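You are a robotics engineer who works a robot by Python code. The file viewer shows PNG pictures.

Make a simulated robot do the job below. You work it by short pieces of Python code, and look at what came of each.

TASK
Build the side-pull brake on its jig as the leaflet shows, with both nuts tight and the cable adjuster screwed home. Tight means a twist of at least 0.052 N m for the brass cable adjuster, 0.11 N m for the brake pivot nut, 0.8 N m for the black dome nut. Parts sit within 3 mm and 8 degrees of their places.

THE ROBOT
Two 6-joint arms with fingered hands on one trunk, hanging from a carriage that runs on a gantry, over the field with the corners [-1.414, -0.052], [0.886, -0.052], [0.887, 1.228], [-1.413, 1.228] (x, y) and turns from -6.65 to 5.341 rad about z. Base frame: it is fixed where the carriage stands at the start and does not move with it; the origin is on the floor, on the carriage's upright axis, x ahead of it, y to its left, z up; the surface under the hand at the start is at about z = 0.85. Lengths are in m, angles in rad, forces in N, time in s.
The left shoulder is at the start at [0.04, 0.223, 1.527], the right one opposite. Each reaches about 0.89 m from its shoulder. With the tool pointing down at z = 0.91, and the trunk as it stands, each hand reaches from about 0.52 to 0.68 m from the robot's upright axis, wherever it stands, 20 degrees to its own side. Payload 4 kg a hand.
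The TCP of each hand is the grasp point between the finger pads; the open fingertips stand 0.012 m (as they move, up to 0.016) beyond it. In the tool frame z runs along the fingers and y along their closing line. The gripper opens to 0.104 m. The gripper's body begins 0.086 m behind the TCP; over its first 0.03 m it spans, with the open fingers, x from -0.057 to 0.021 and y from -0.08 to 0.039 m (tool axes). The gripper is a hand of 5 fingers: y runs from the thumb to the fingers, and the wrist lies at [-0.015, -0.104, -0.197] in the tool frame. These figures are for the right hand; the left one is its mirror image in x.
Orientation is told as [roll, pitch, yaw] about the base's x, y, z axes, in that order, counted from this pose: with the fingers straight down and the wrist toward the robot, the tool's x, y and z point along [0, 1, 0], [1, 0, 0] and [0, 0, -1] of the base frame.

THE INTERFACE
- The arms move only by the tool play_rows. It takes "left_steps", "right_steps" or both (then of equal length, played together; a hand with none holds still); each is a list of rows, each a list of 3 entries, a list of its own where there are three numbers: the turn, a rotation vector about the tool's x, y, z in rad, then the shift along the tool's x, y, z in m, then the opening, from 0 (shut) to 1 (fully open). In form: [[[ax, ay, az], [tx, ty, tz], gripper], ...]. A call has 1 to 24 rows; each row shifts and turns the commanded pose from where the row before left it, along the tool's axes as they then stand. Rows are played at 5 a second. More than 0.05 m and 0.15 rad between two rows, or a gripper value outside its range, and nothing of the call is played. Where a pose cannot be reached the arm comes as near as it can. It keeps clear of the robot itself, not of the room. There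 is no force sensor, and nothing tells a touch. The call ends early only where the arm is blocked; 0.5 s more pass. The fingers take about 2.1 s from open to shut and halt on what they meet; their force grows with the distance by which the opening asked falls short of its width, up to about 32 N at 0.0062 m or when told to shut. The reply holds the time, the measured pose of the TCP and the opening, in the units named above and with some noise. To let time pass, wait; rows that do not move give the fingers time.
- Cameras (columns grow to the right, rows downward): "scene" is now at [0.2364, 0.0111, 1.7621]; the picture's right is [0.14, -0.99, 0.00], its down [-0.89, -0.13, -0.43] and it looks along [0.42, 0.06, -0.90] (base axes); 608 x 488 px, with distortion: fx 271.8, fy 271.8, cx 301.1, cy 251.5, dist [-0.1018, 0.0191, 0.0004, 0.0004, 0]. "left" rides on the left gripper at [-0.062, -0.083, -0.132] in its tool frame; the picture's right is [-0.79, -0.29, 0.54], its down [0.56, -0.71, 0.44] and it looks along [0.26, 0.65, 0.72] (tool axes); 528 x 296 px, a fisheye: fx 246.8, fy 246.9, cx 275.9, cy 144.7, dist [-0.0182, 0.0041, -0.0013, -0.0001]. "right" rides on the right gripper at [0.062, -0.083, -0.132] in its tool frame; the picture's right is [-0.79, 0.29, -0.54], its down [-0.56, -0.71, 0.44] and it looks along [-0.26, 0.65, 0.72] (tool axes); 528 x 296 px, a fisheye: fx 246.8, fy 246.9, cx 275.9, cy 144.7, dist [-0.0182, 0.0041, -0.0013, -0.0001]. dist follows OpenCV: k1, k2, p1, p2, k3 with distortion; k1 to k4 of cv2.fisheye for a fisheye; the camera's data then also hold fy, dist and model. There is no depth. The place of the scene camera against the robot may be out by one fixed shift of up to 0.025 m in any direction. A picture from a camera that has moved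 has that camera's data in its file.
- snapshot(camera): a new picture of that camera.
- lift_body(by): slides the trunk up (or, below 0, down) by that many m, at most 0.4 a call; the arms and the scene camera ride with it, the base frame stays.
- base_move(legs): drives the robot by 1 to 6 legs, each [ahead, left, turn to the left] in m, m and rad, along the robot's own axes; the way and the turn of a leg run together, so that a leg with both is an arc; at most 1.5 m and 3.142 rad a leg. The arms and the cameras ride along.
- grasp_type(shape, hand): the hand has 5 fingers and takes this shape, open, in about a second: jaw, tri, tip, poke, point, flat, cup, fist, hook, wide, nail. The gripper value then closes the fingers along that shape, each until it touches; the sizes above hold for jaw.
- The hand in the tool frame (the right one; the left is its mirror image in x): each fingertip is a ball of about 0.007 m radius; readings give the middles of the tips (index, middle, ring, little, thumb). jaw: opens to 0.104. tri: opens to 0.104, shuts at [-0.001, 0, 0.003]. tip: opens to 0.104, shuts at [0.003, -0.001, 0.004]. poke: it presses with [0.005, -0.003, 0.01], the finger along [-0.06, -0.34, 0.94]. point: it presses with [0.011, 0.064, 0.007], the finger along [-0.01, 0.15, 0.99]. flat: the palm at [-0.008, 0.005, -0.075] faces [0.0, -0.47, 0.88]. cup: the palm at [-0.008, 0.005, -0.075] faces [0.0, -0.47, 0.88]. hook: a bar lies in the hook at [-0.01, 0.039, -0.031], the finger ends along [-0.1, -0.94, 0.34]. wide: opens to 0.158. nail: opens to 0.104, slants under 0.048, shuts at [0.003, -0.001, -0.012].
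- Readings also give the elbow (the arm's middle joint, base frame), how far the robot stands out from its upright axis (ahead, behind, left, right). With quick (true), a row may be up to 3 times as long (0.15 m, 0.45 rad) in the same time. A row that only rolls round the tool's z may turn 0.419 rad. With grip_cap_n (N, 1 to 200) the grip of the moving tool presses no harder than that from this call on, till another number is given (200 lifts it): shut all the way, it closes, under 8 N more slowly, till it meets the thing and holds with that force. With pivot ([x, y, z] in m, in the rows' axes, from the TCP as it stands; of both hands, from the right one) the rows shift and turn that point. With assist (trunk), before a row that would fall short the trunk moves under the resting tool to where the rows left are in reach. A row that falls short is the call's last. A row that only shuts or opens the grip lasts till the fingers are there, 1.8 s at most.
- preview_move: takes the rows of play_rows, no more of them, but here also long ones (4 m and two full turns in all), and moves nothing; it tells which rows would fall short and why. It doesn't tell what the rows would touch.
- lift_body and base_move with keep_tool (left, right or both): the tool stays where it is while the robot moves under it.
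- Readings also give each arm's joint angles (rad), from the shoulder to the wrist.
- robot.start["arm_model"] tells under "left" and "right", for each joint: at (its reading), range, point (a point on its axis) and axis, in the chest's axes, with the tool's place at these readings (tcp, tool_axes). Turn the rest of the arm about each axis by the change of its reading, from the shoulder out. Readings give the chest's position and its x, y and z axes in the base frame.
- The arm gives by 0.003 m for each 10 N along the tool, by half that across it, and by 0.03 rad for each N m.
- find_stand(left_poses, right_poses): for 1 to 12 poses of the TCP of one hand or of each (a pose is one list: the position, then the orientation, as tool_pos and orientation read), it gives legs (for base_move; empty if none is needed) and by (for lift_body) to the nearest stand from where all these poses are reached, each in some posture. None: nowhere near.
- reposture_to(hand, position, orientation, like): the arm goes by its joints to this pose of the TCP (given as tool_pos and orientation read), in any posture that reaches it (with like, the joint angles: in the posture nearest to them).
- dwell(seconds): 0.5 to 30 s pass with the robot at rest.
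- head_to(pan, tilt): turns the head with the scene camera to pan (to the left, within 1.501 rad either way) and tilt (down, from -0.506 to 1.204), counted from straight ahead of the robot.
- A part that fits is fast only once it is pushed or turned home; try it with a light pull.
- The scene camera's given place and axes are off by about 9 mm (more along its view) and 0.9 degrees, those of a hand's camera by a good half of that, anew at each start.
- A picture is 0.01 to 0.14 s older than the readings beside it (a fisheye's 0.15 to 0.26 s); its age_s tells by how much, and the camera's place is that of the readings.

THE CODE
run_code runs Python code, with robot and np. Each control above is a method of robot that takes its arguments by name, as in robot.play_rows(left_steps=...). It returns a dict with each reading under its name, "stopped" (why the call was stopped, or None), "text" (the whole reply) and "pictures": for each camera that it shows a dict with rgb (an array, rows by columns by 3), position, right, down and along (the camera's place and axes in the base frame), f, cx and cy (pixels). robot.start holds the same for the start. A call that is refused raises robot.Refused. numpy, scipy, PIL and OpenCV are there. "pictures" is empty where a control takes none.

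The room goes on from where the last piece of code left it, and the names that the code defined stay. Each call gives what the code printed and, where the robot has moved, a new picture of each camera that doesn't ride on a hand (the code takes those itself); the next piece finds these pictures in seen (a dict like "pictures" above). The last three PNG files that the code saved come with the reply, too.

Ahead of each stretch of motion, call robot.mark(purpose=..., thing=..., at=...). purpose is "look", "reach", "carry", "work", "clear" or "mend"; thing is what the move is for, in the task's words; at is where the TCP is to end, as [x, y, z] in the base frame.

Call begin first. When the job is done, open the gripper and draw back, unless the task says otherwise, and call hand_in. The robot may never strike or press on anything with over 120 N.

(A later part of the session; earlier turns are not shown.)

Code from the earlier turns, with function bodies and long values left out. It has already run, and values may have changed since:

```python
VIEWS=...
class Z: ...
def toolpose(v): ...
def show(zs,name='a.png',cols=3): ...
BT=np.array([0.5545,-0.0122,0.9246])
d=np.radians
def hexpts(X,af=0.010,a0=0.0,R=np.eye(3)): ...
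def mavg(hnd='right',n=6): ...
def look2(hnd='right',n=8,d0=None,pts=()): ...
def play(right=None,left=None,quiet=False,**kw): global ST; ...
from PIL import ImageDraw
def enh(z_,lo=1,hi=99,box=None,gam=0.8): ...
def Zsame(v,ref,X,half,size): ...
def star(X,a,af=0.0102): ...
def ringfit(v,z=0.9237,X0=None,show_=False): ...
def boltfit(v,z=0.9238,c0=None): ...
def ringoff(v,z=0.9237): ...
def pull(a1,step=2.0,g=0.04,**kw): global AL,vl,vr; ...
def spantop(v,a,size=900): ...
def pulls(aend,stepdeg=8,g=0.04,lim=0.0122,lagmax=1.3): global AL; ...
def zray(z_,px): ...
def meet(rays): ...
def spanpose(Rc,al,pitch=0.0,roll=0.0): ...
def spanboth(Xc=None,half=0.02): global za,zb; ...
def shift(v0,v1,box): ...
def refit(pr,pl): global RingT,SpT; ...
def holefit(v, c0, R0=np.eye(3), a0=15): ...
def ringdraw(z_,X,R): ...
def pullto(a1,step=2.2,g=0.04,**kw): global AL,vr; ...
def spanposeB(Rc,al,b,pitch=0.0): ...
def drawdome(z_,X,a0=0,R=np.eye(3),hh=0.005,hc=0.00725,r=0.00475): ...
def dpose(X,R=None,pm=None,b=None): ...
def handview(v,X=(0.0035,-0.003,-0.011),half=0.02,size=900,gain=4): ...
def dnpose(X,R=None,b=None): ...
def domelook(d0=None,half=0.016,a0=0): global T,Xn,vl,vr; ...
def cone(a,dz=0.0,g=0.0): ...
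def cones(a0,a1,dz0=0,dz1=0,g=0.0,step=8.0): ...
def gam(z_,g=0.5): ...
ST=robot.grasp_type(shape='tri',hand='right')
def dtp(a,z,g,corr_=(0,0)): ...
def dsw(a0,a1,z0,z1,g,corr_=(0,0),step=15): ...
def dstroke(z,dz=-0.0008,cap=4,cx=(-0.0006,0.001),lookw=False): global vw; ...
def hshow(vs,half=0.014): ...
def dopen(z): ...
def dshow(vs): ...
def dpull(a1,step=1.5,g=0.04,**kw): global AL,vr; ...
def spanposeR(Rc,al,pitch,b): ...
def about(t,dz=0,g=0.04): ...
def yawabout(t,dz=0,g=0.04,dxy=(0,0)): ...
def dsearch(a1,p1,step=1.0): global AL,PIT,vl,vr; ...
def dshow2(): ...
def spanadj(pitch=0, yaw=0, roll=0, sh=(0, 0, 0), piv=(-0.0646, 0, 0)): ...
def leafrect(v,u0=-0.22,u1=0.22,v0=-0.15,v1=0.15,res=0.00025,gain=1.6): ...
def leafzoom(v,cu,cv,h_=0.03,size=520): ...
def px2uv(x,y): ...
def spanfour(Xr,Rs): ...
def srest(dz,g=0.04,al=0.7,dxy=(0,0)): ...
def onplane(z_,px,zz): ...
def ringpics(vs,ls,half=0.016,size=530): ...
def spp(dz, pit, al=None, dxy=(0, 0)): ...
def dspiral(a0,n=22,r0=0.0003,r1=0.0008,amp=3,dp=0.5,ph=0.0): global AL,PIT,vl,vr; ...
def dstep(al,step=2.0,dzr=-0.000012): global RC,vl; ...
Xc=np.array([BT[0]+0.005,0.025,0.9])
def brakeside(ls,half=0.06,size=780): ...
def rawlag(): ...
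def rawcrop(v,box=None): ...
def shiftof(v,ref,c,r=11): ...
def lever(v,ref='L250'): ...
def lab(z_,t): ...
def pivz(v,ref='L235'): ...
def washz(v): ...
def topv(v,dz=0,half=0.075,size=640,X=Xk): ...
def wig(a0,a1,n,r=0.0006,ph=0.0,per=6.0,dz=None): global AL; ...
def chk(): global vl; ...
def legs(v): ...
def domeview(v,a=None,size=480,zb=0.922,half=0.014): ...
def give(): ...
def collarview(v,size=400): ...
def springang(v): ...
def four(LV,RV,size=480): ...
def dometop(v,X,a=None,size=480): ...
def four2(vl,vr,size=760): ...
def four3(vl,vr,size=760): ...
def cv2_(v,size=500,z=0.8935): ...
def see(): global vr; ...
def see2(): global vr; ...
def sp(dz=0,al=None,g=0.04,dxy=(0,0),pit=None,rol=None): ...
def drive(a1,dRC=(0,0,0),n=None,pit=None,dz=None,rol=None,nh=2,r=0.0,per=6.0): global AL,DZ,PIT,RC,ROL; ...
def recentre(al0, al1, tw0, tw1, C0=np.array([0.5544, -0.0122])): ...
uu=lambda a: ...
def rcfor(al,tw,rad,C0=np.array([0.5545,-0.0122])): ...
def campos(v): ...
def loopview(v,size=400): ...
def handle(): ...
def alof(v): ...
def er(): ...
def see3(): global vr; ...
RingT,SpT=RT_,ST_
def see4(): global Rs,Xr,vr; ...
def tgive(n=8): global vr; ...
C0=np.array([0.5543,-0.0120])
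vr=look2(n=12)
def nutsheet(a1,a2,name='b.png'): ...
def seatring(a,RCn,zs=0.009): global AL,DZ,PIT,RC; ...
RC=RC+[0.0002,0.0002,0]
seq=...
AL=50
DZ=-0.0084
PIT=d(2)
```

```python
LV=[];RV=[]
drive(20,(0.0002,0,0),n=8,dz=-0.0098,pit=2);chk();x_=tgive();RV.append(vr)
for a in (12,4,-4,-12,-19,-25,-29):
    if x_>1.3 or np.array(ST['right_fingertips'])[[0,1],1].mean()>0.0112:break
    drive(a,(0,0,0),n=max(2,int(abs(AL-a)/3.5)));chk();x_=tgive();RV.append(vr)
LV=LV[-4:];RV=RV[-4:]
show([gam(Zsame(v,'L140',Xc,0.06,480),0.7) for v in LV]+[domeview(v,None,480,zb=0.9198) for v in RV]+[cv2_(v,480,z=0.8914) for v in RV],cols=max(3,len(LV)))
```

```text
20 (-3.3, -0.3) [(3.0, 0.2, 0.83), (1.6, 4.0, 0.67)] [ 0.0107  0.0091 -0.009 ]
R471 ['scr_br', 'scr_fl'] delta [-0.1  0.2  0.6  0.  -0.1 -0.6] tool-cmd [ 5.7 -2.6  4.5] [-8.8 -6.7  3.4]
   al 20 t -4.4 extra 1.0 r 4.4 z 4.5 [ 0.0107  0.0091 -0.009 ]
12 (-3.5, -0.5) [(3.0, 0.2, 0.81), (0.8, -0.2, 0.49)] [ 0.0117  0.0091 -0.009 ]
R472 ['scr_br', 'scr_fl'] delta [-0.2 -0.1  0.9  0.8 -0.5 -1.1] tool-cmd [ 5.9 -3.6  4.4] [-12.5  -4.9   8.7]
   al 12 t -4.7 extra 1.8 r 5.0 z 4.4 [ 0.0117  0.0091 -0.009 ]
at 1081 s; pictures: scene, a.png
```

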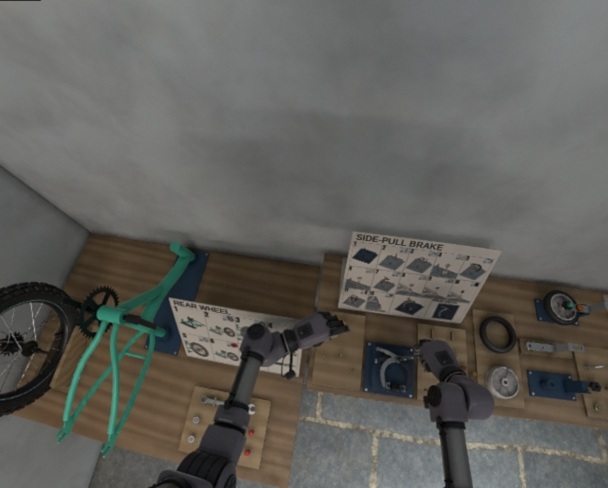

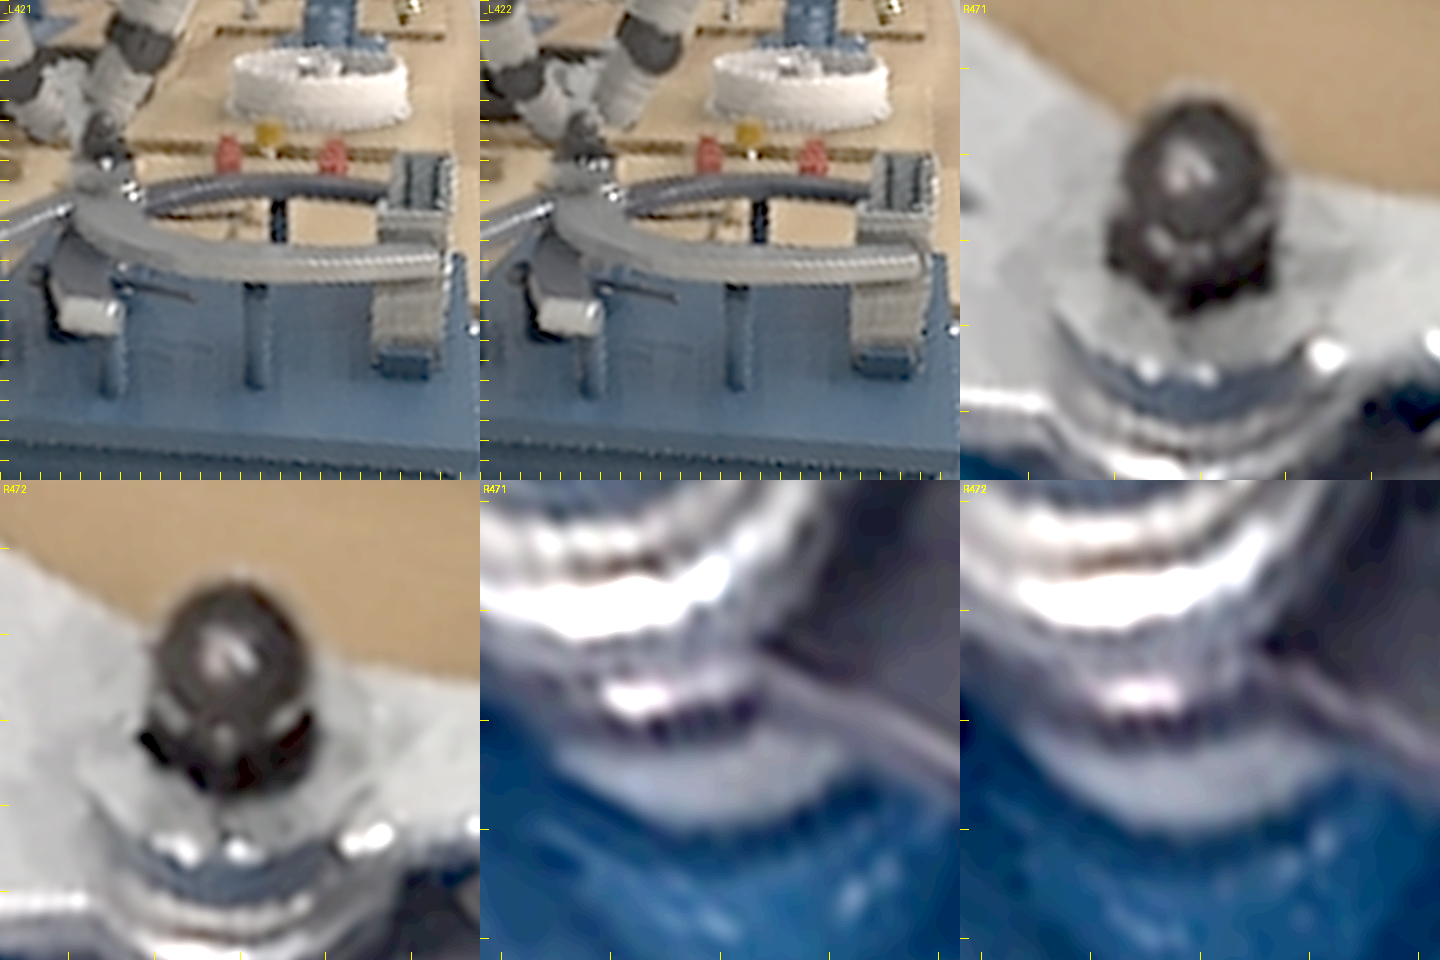

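```python
vr=look2(n=24);er()
def dtop(v,size=400,a=None):
    z_=enh(Z(v,[BT[0],BT[1],0.9248],0.010,'top',size),0.5,90,gam=0.6);z_.d=ImageDraw.Draw(z_.im);lab(z_,'al %.0f'%alof(v))
    if a is not None:z_.line(hexpts([BT[0],BT[1],0.9248],0.0102,d(a-30)),(0,255,0))
    return z_
vs=['R454','R455','R471',vr,'R456']
show([dtop(v) for v in vs]+[dtop(v,a=53) for v in vs]+[domeview(v,53,400,zb=0.9198) for v in vs]+[cv2_(v,400,z=0.8914) for v in vs],cols=5)
```

```text
R473 ['scr_br', 'scr_fl'] delta [-0.2 -0.1  0.9  0.8 -0.5 -1.1] tool-cmd [ 5.9 -3.6  4.4] [-12.5  -4.9   8.7]
   t -4.7 r 5.0 z 4.4  handle angle 13.6
at 1081 s; pictures: a.png
```

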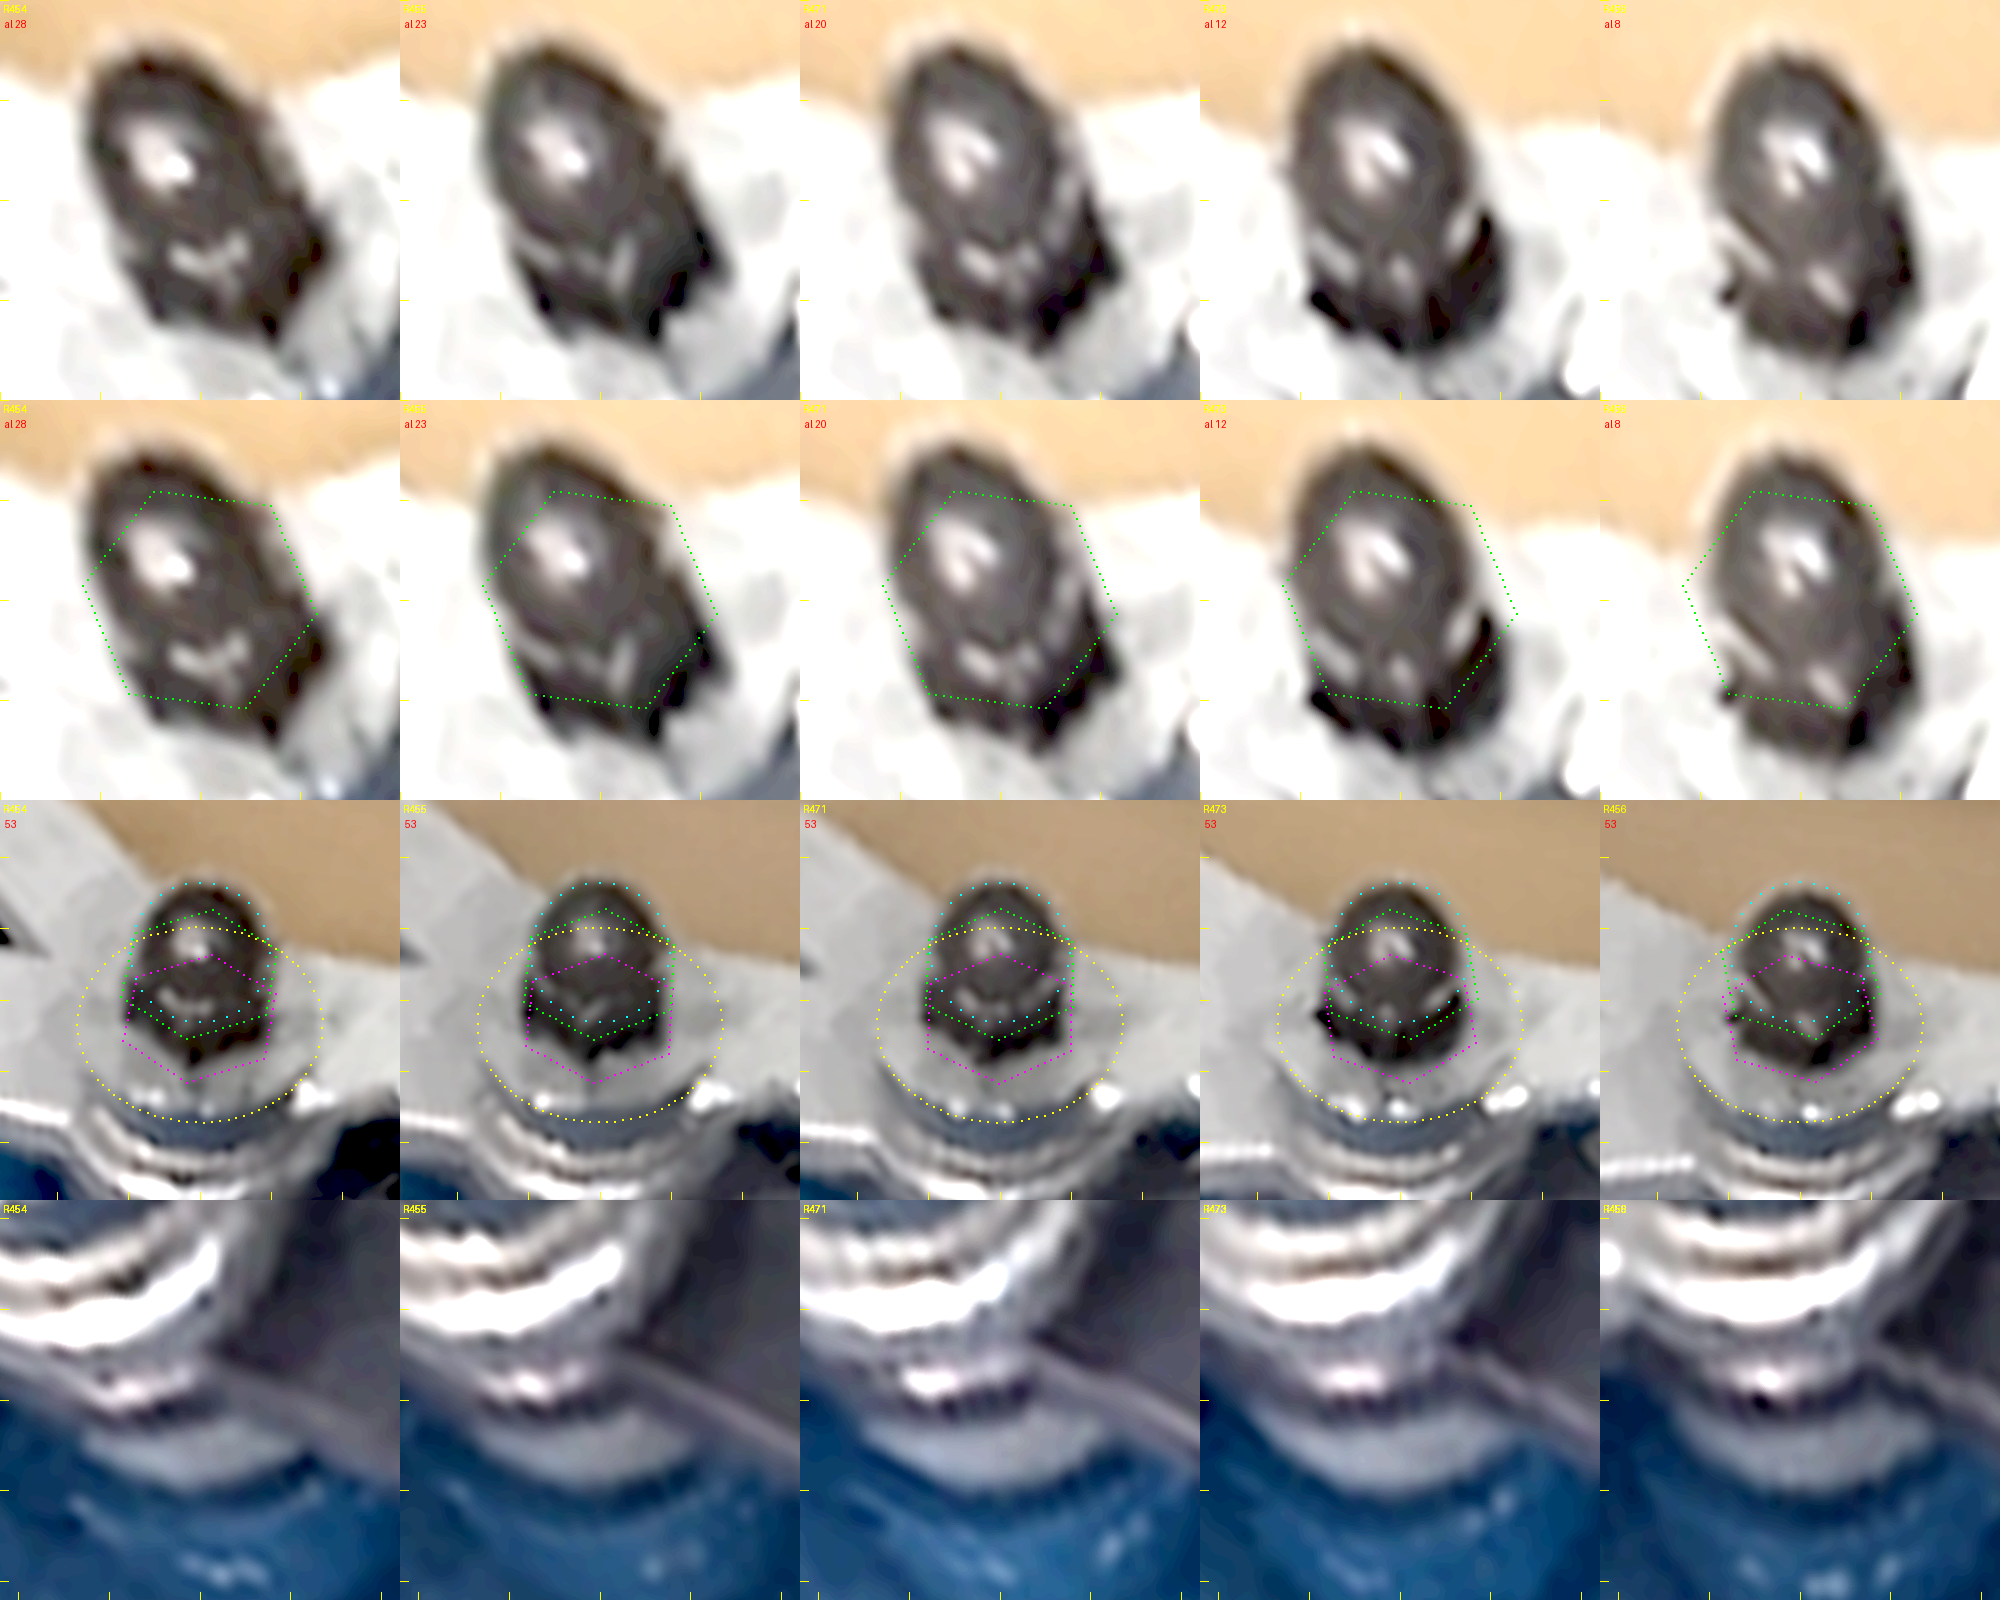

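```python
vs=['R471',vr]
drive(8,(0,0,0),n=2);chk();x_=tgive(20);vs.append(vr);vs.append('R456');print(mavg(n=6))
show([dtop(v,480) for v in vs]+[domeview(v,53,480,zb=0.9198) for v in vs]+[cv2_(v,480,z=0.8914) for v in vs],cols=4)
```

```text
8 (-2.7, -0.7) [(3.0, 0.1, 0.8), (3.0, -1.9, 0.48)] [ 0.012   0.0101 -0.008 ]
R474 ['scr_br', 'scr_fl'] delta [-0.1  0.   0.6  0.2 -0.3 -1. ] tool-cmd [ 6.2 -5.   4.6] [-13.2  -4.5   5.6]
   al 8 t -5.8 extra 3.0 r 5.4 z 4.6 [ 0.012   0.0101 -0.008 ]
(array([ 5.8727, -4.6429,  5.6759]), array([-13.1817,  -4.5073,   5.0299]))
at 1082 s; pictures: scene, a.png
```

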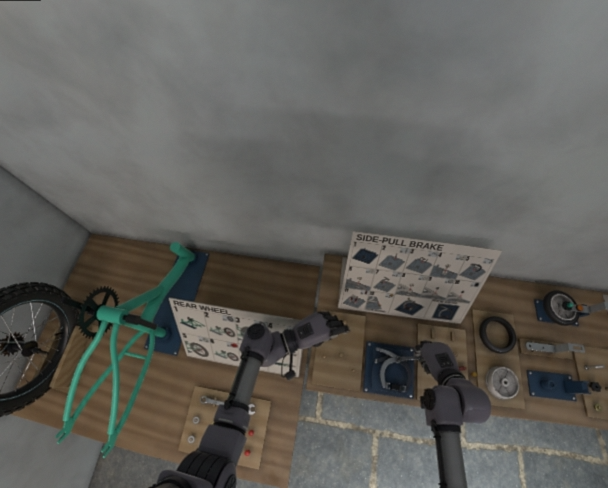

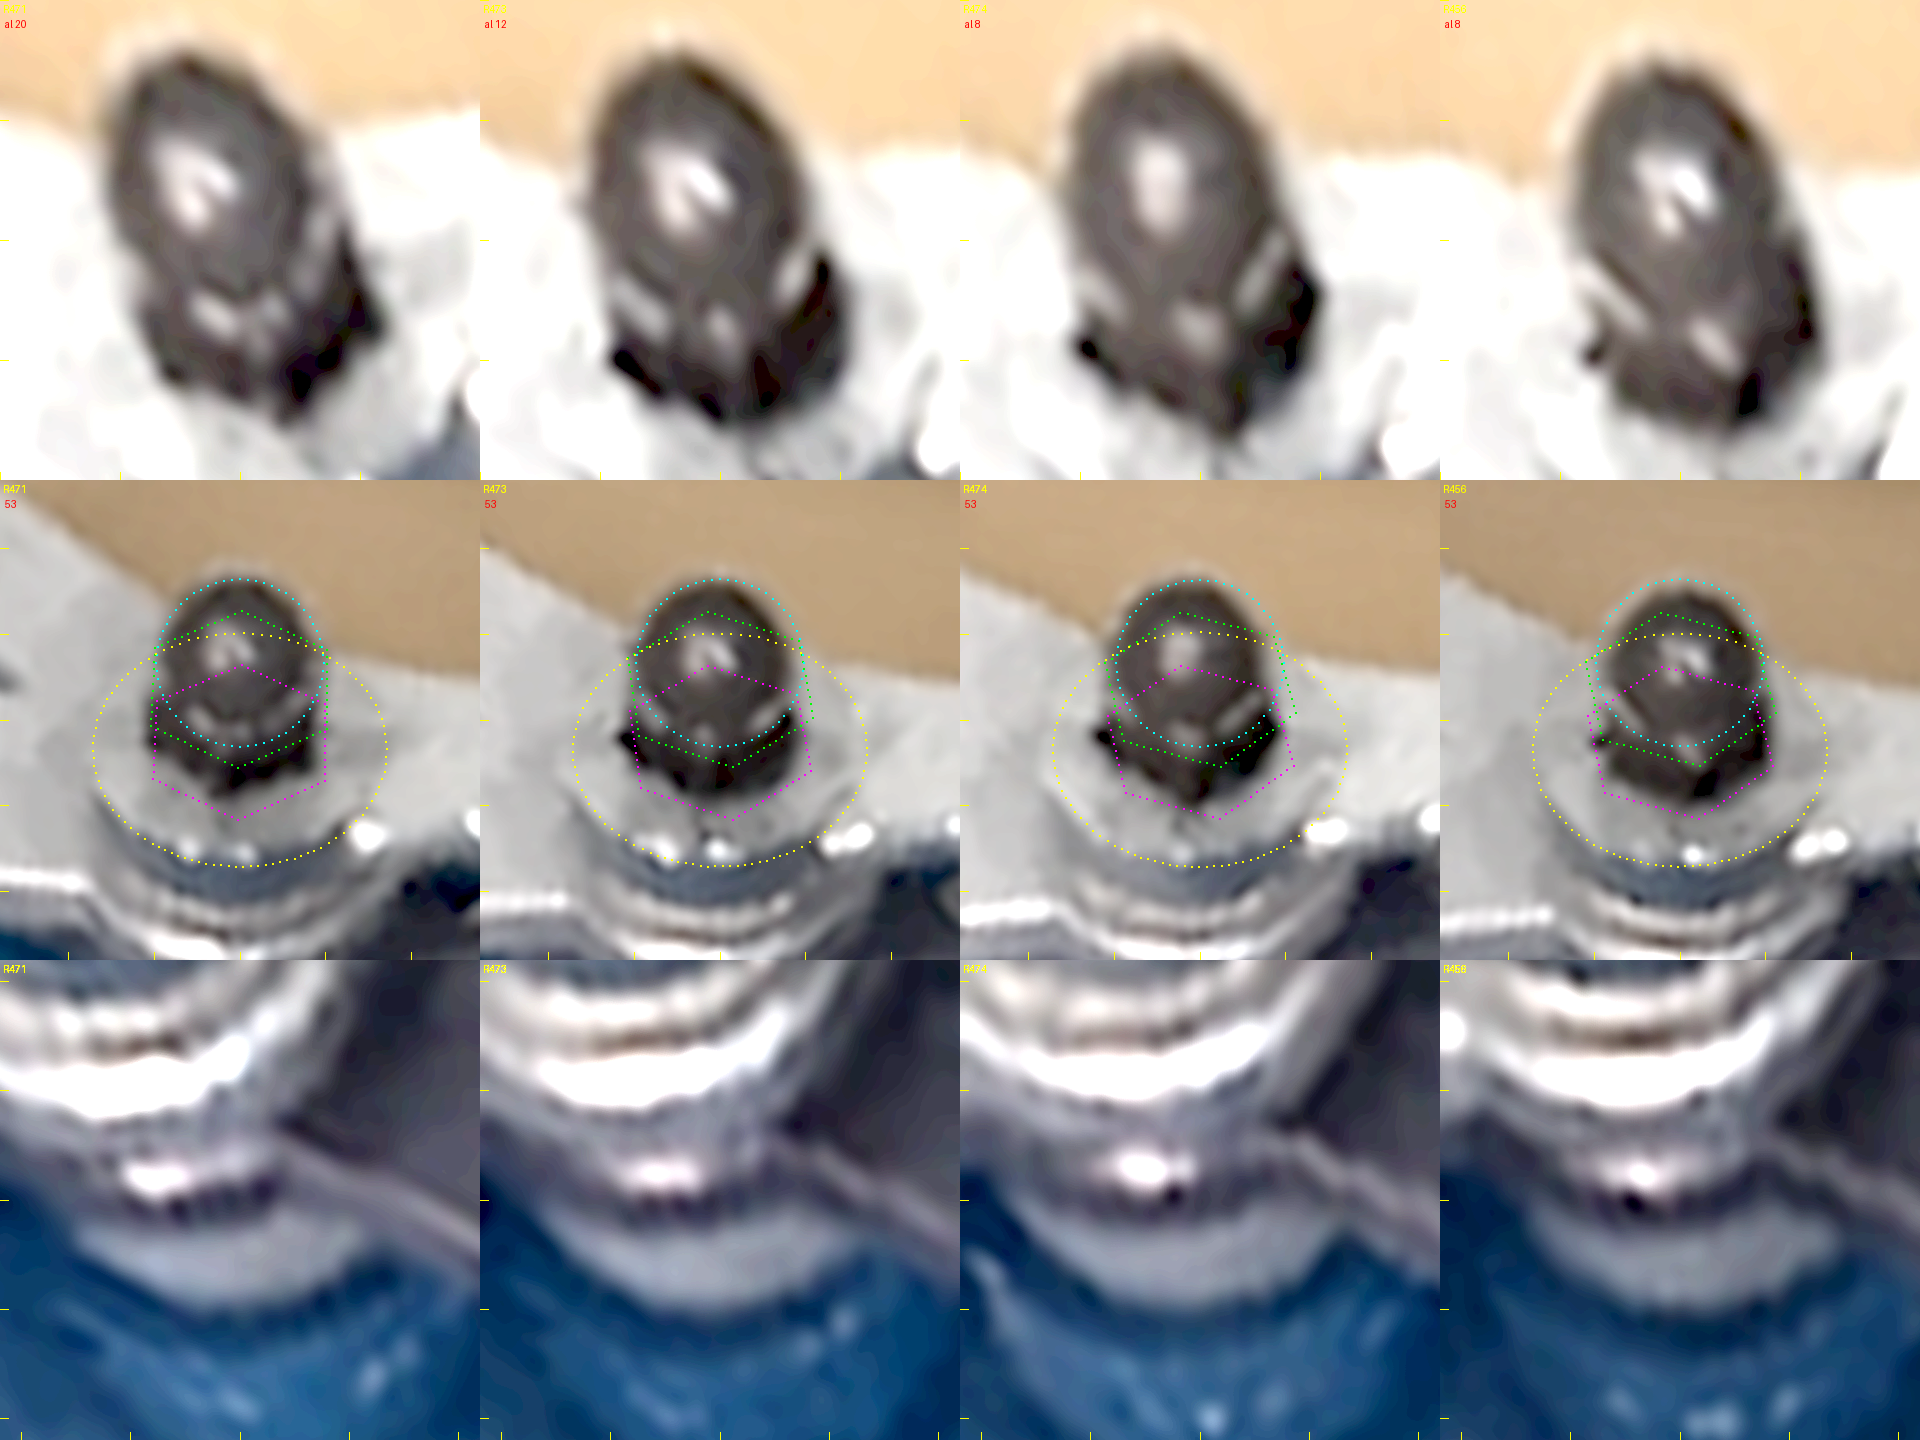

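```python
import inspect
see4()
```

```text
8 (-2.7, -0.7) [(3.0, 0.1, 0.8), (3.0, -1.8, 0.48)] [ 0.012   0.0101 -0.008 ]
R475 ['scr_br', 'scr_fl'] delta [-0.1  0.   0.6  0.2 -0.3 -1. ] tool-cmd [ 6.2 -5.   4.6] [-13.2  -4.5   5.6]
   t -5.8 r 5.4 z 4.6  handle angle 10.7
   ring [ 0.556  -0.0158  0.9153] up [0.035 0.014 0.999]
at 1082 s; pictures: a.png
```

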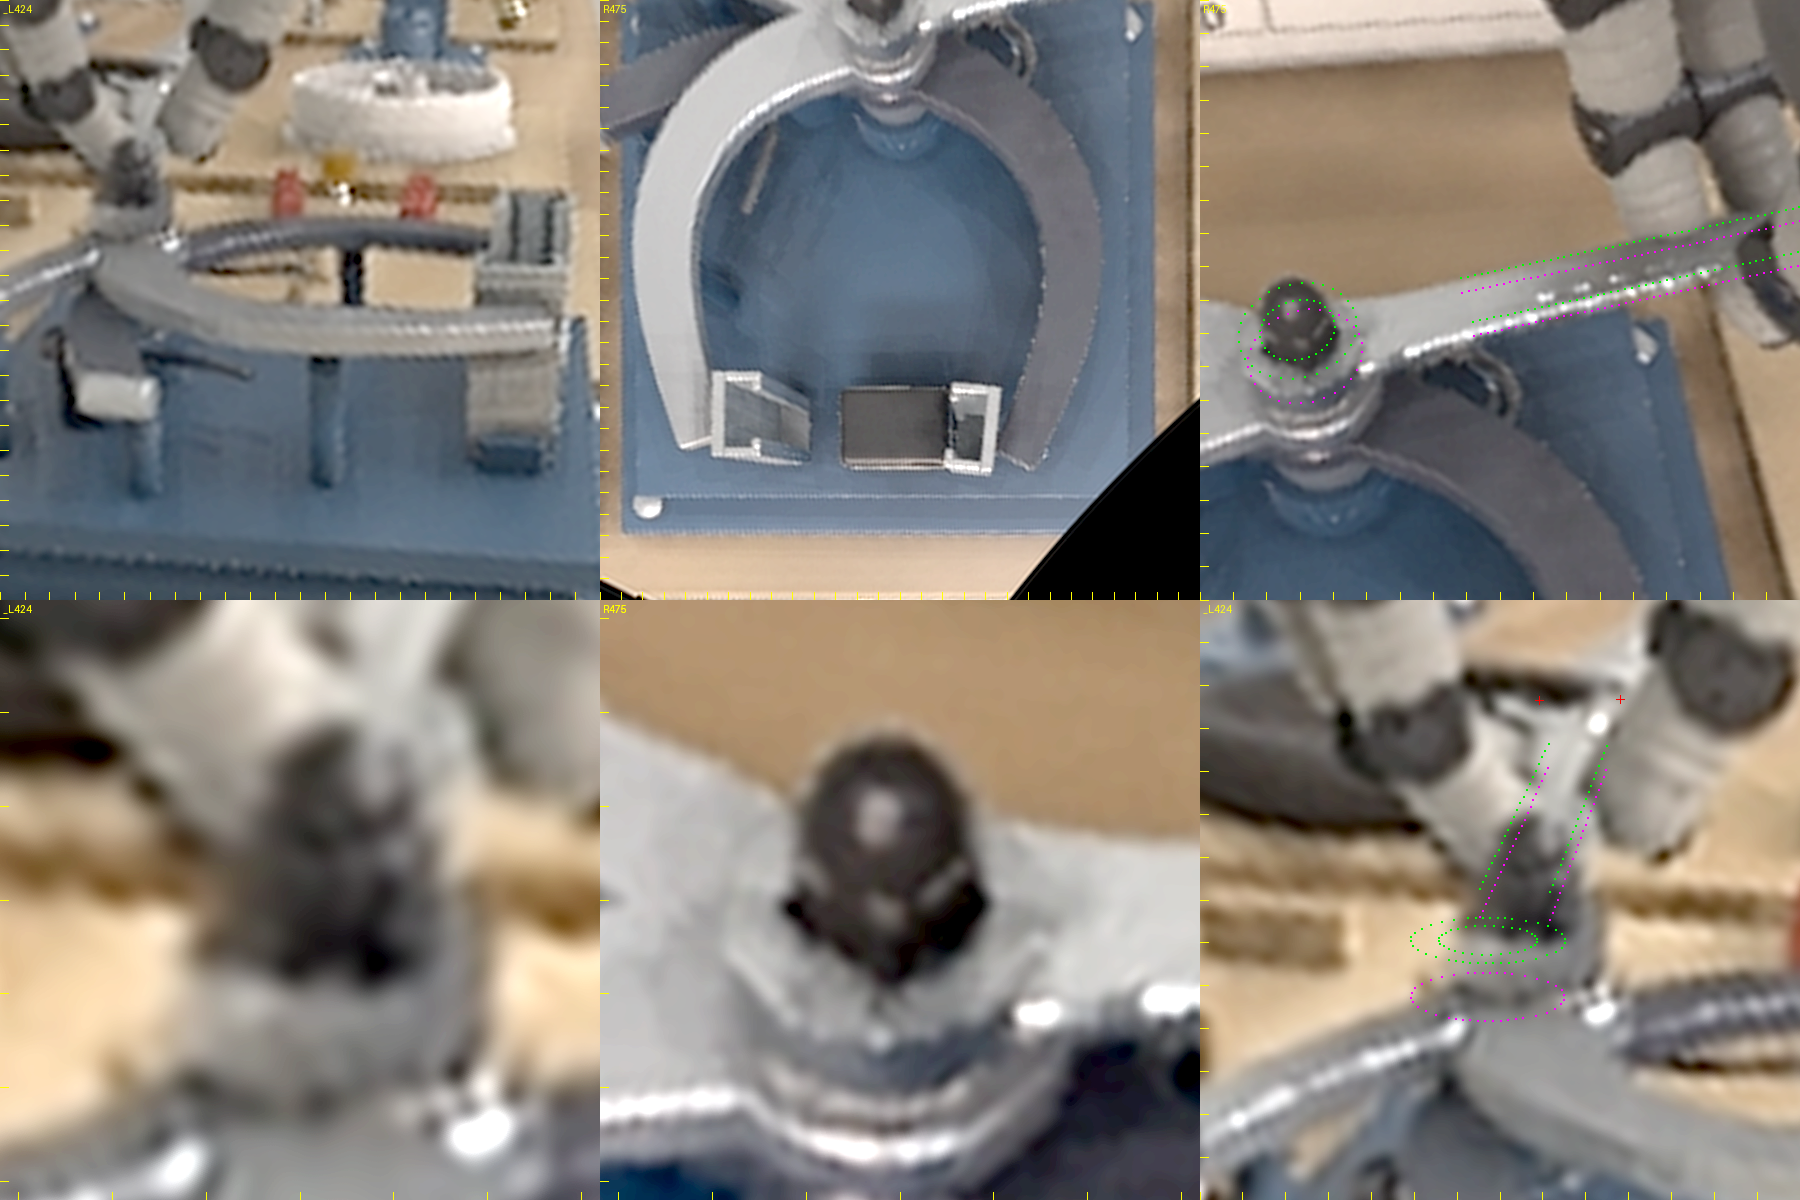

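```python
import linecache,re
ks=[k for k in linecache.cache.keys() if k.startswith('code')]
ks=sorted(ks,key=lambda k:int(re.sub(r'\D','',k) or 0))
print(np.array(ST['right_fingertips']),RingT,SpT)
```

```text
[[ 0.0063  0.012   0.0038]
 [-0.0103  0.0101  0.0037]
 [-0.0271 -0.0043 -0.0654]
 [-0.0431 -0.0073 -0.0703]
 [-0.0001 -0.008   0.0017]] [0.0649 0.0098 0.0023] [[ 0.9882  0.145  -0.0494]
 [ 0.1472 -0.9882  0.043 ]
 [-0.0426 -0.0498 -0.9978]]
at 1082 s; pictures: none, as the robot has not moved
```

```python
robot.mark(purpose='mend',thing='brake pivot nut',at=[0.515,-0.062,0.918])
drive(26,rcfor(26,0.001,0.0,C0)-RC,n=6,nh=0,pit=1.0)
drive(42,rcfor(42,0.009,0.0,C0)-RC,n=6,nh=0,pit=0,dz=-0.0098,rol=-2)
drive(47,rcfor(47,0.009,0.0003,C0)-RC,n=3);see4();print(np.array(ST['right_fingertips'])[[0,1,4],1])
```

```text
47 (1.6, -0.7) [(2.2, 0.4, 0.9), (0.2, -0.1, 0.97)] [ 0.0119  0.0068 -0.0097]
R476 ['scr_br', 'scr_fr'] delta [ 0.5 -0.1  0.4  0.5  0.5 -1.6] tool-cmd [3.8 0.2 4.8] [0.7 0.  1.8]
   t -2.6 r 2.8 z 4.8  handle angle 37.5
   ring [ 0.5482 -0.0051  0.9174] up [-0.021  0.019  1.   ]
[ 0.0119  0.0068 -0.0097]
at 1087 s; pictures: scene, a.png
```

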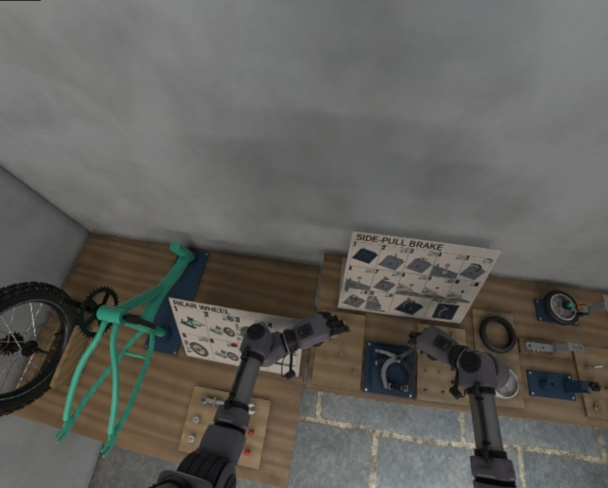

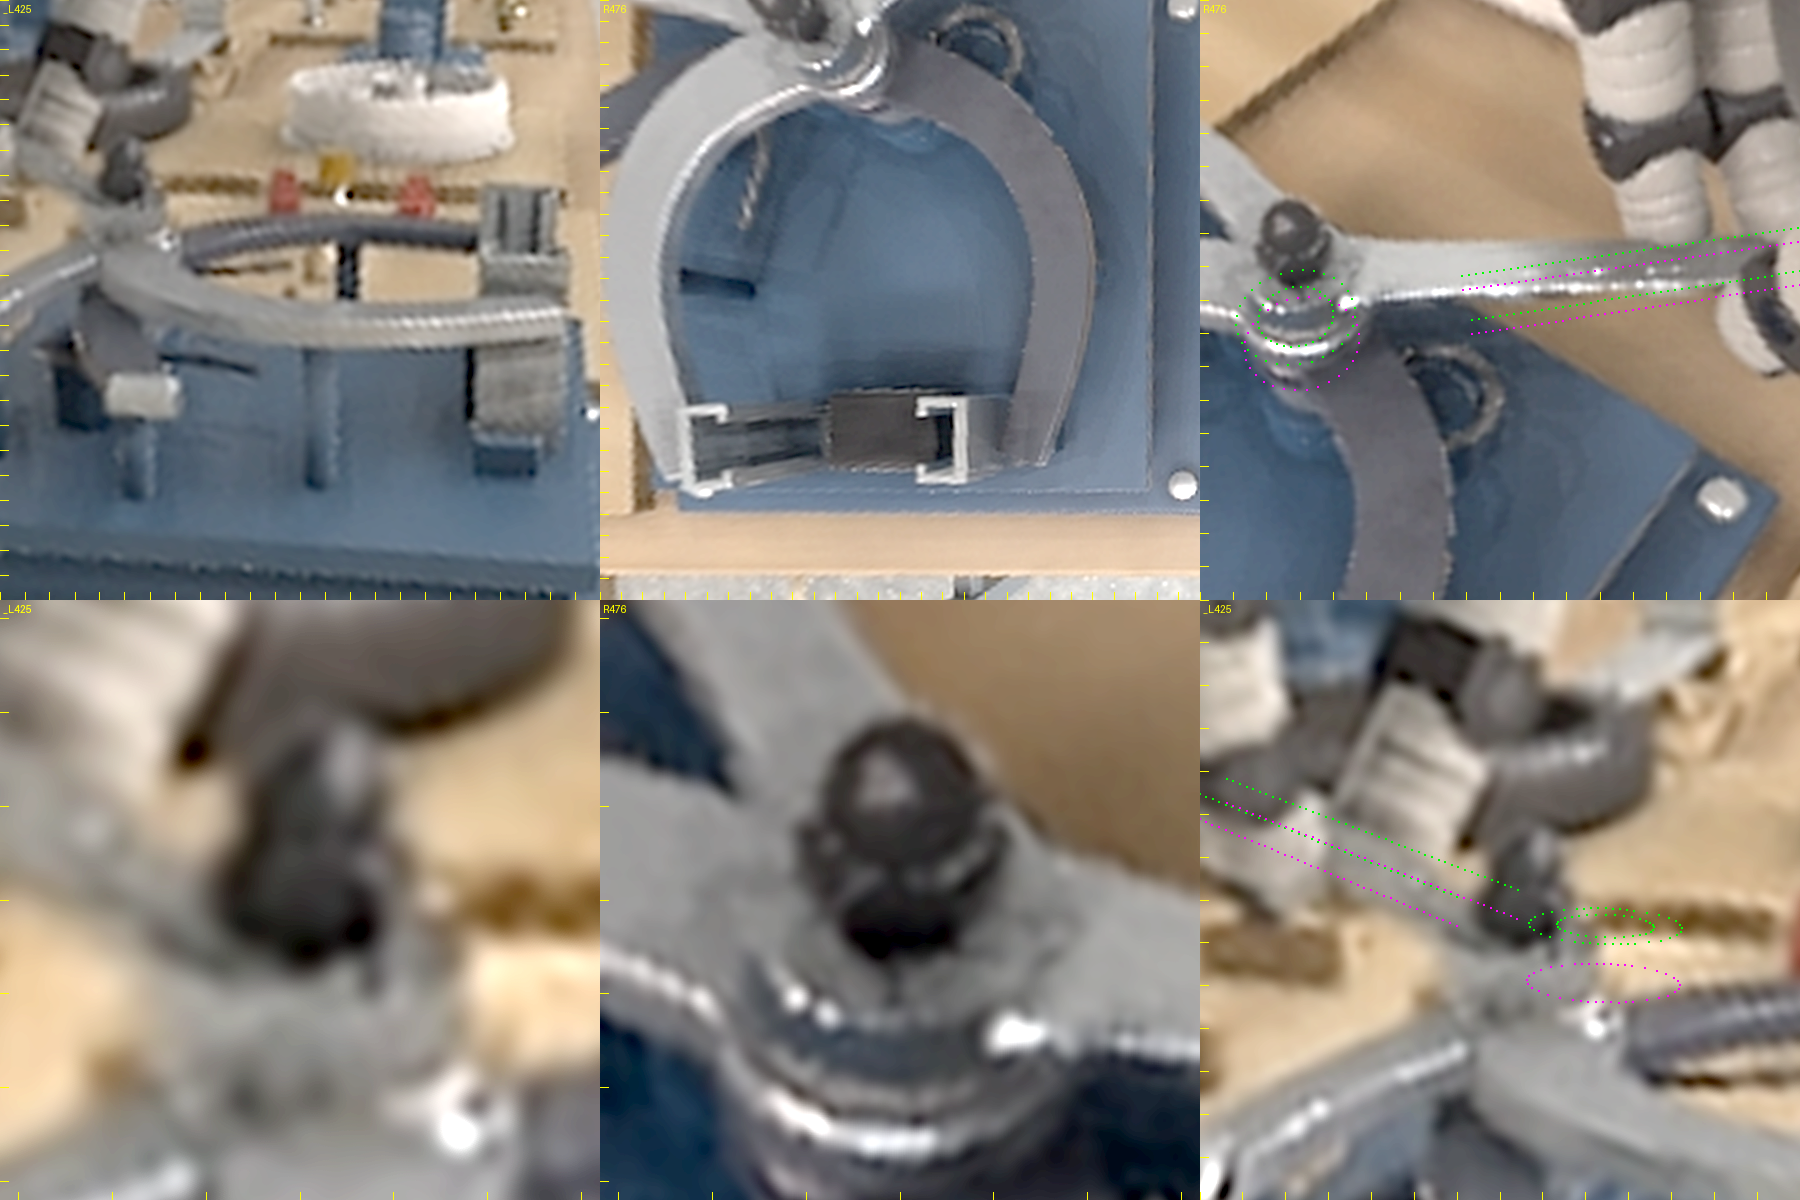

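```python
drive(56,rcfor(56,0.0095,0.0003,C0)-RC,n=5);see4();print(np.array(ST['right_fingertips'])[[0,1,4],1])
show([dtop(v,480) for v in ('R475','R476',vr)]+[domeview(v,53,480,zb=0.9198) for v in ('R475','R476',vr)]+[cv2_(v,480,z=0.8914) for v in ('R475','R476',vr)],name='b.png',cols=3)
```

```text
56 (2.9, -0.8) [(1.6, 0.8, 0.92), (-0.2, -0.1, 0.96)] [ 0.0119  0.0068 -0.0097]
R477 ['scr_br', 'scr_fr'] delta [ 0.2 -0.1  0.3  0.3  0.4 -0.7] tool-cmd [ 3.5 -0.   4.2] [-0.1 -2.6  2.5]
   t -2.9 r 1.9 z 4.2  handle angle 46.2
   ring [ 0.5468 -0.0061  0.9169] up [-0.027  0.016  1.   ]
[ 0.0119  0.0068 -0.0097]
at 1088 s; pictures: scene, a.png, b.png
```

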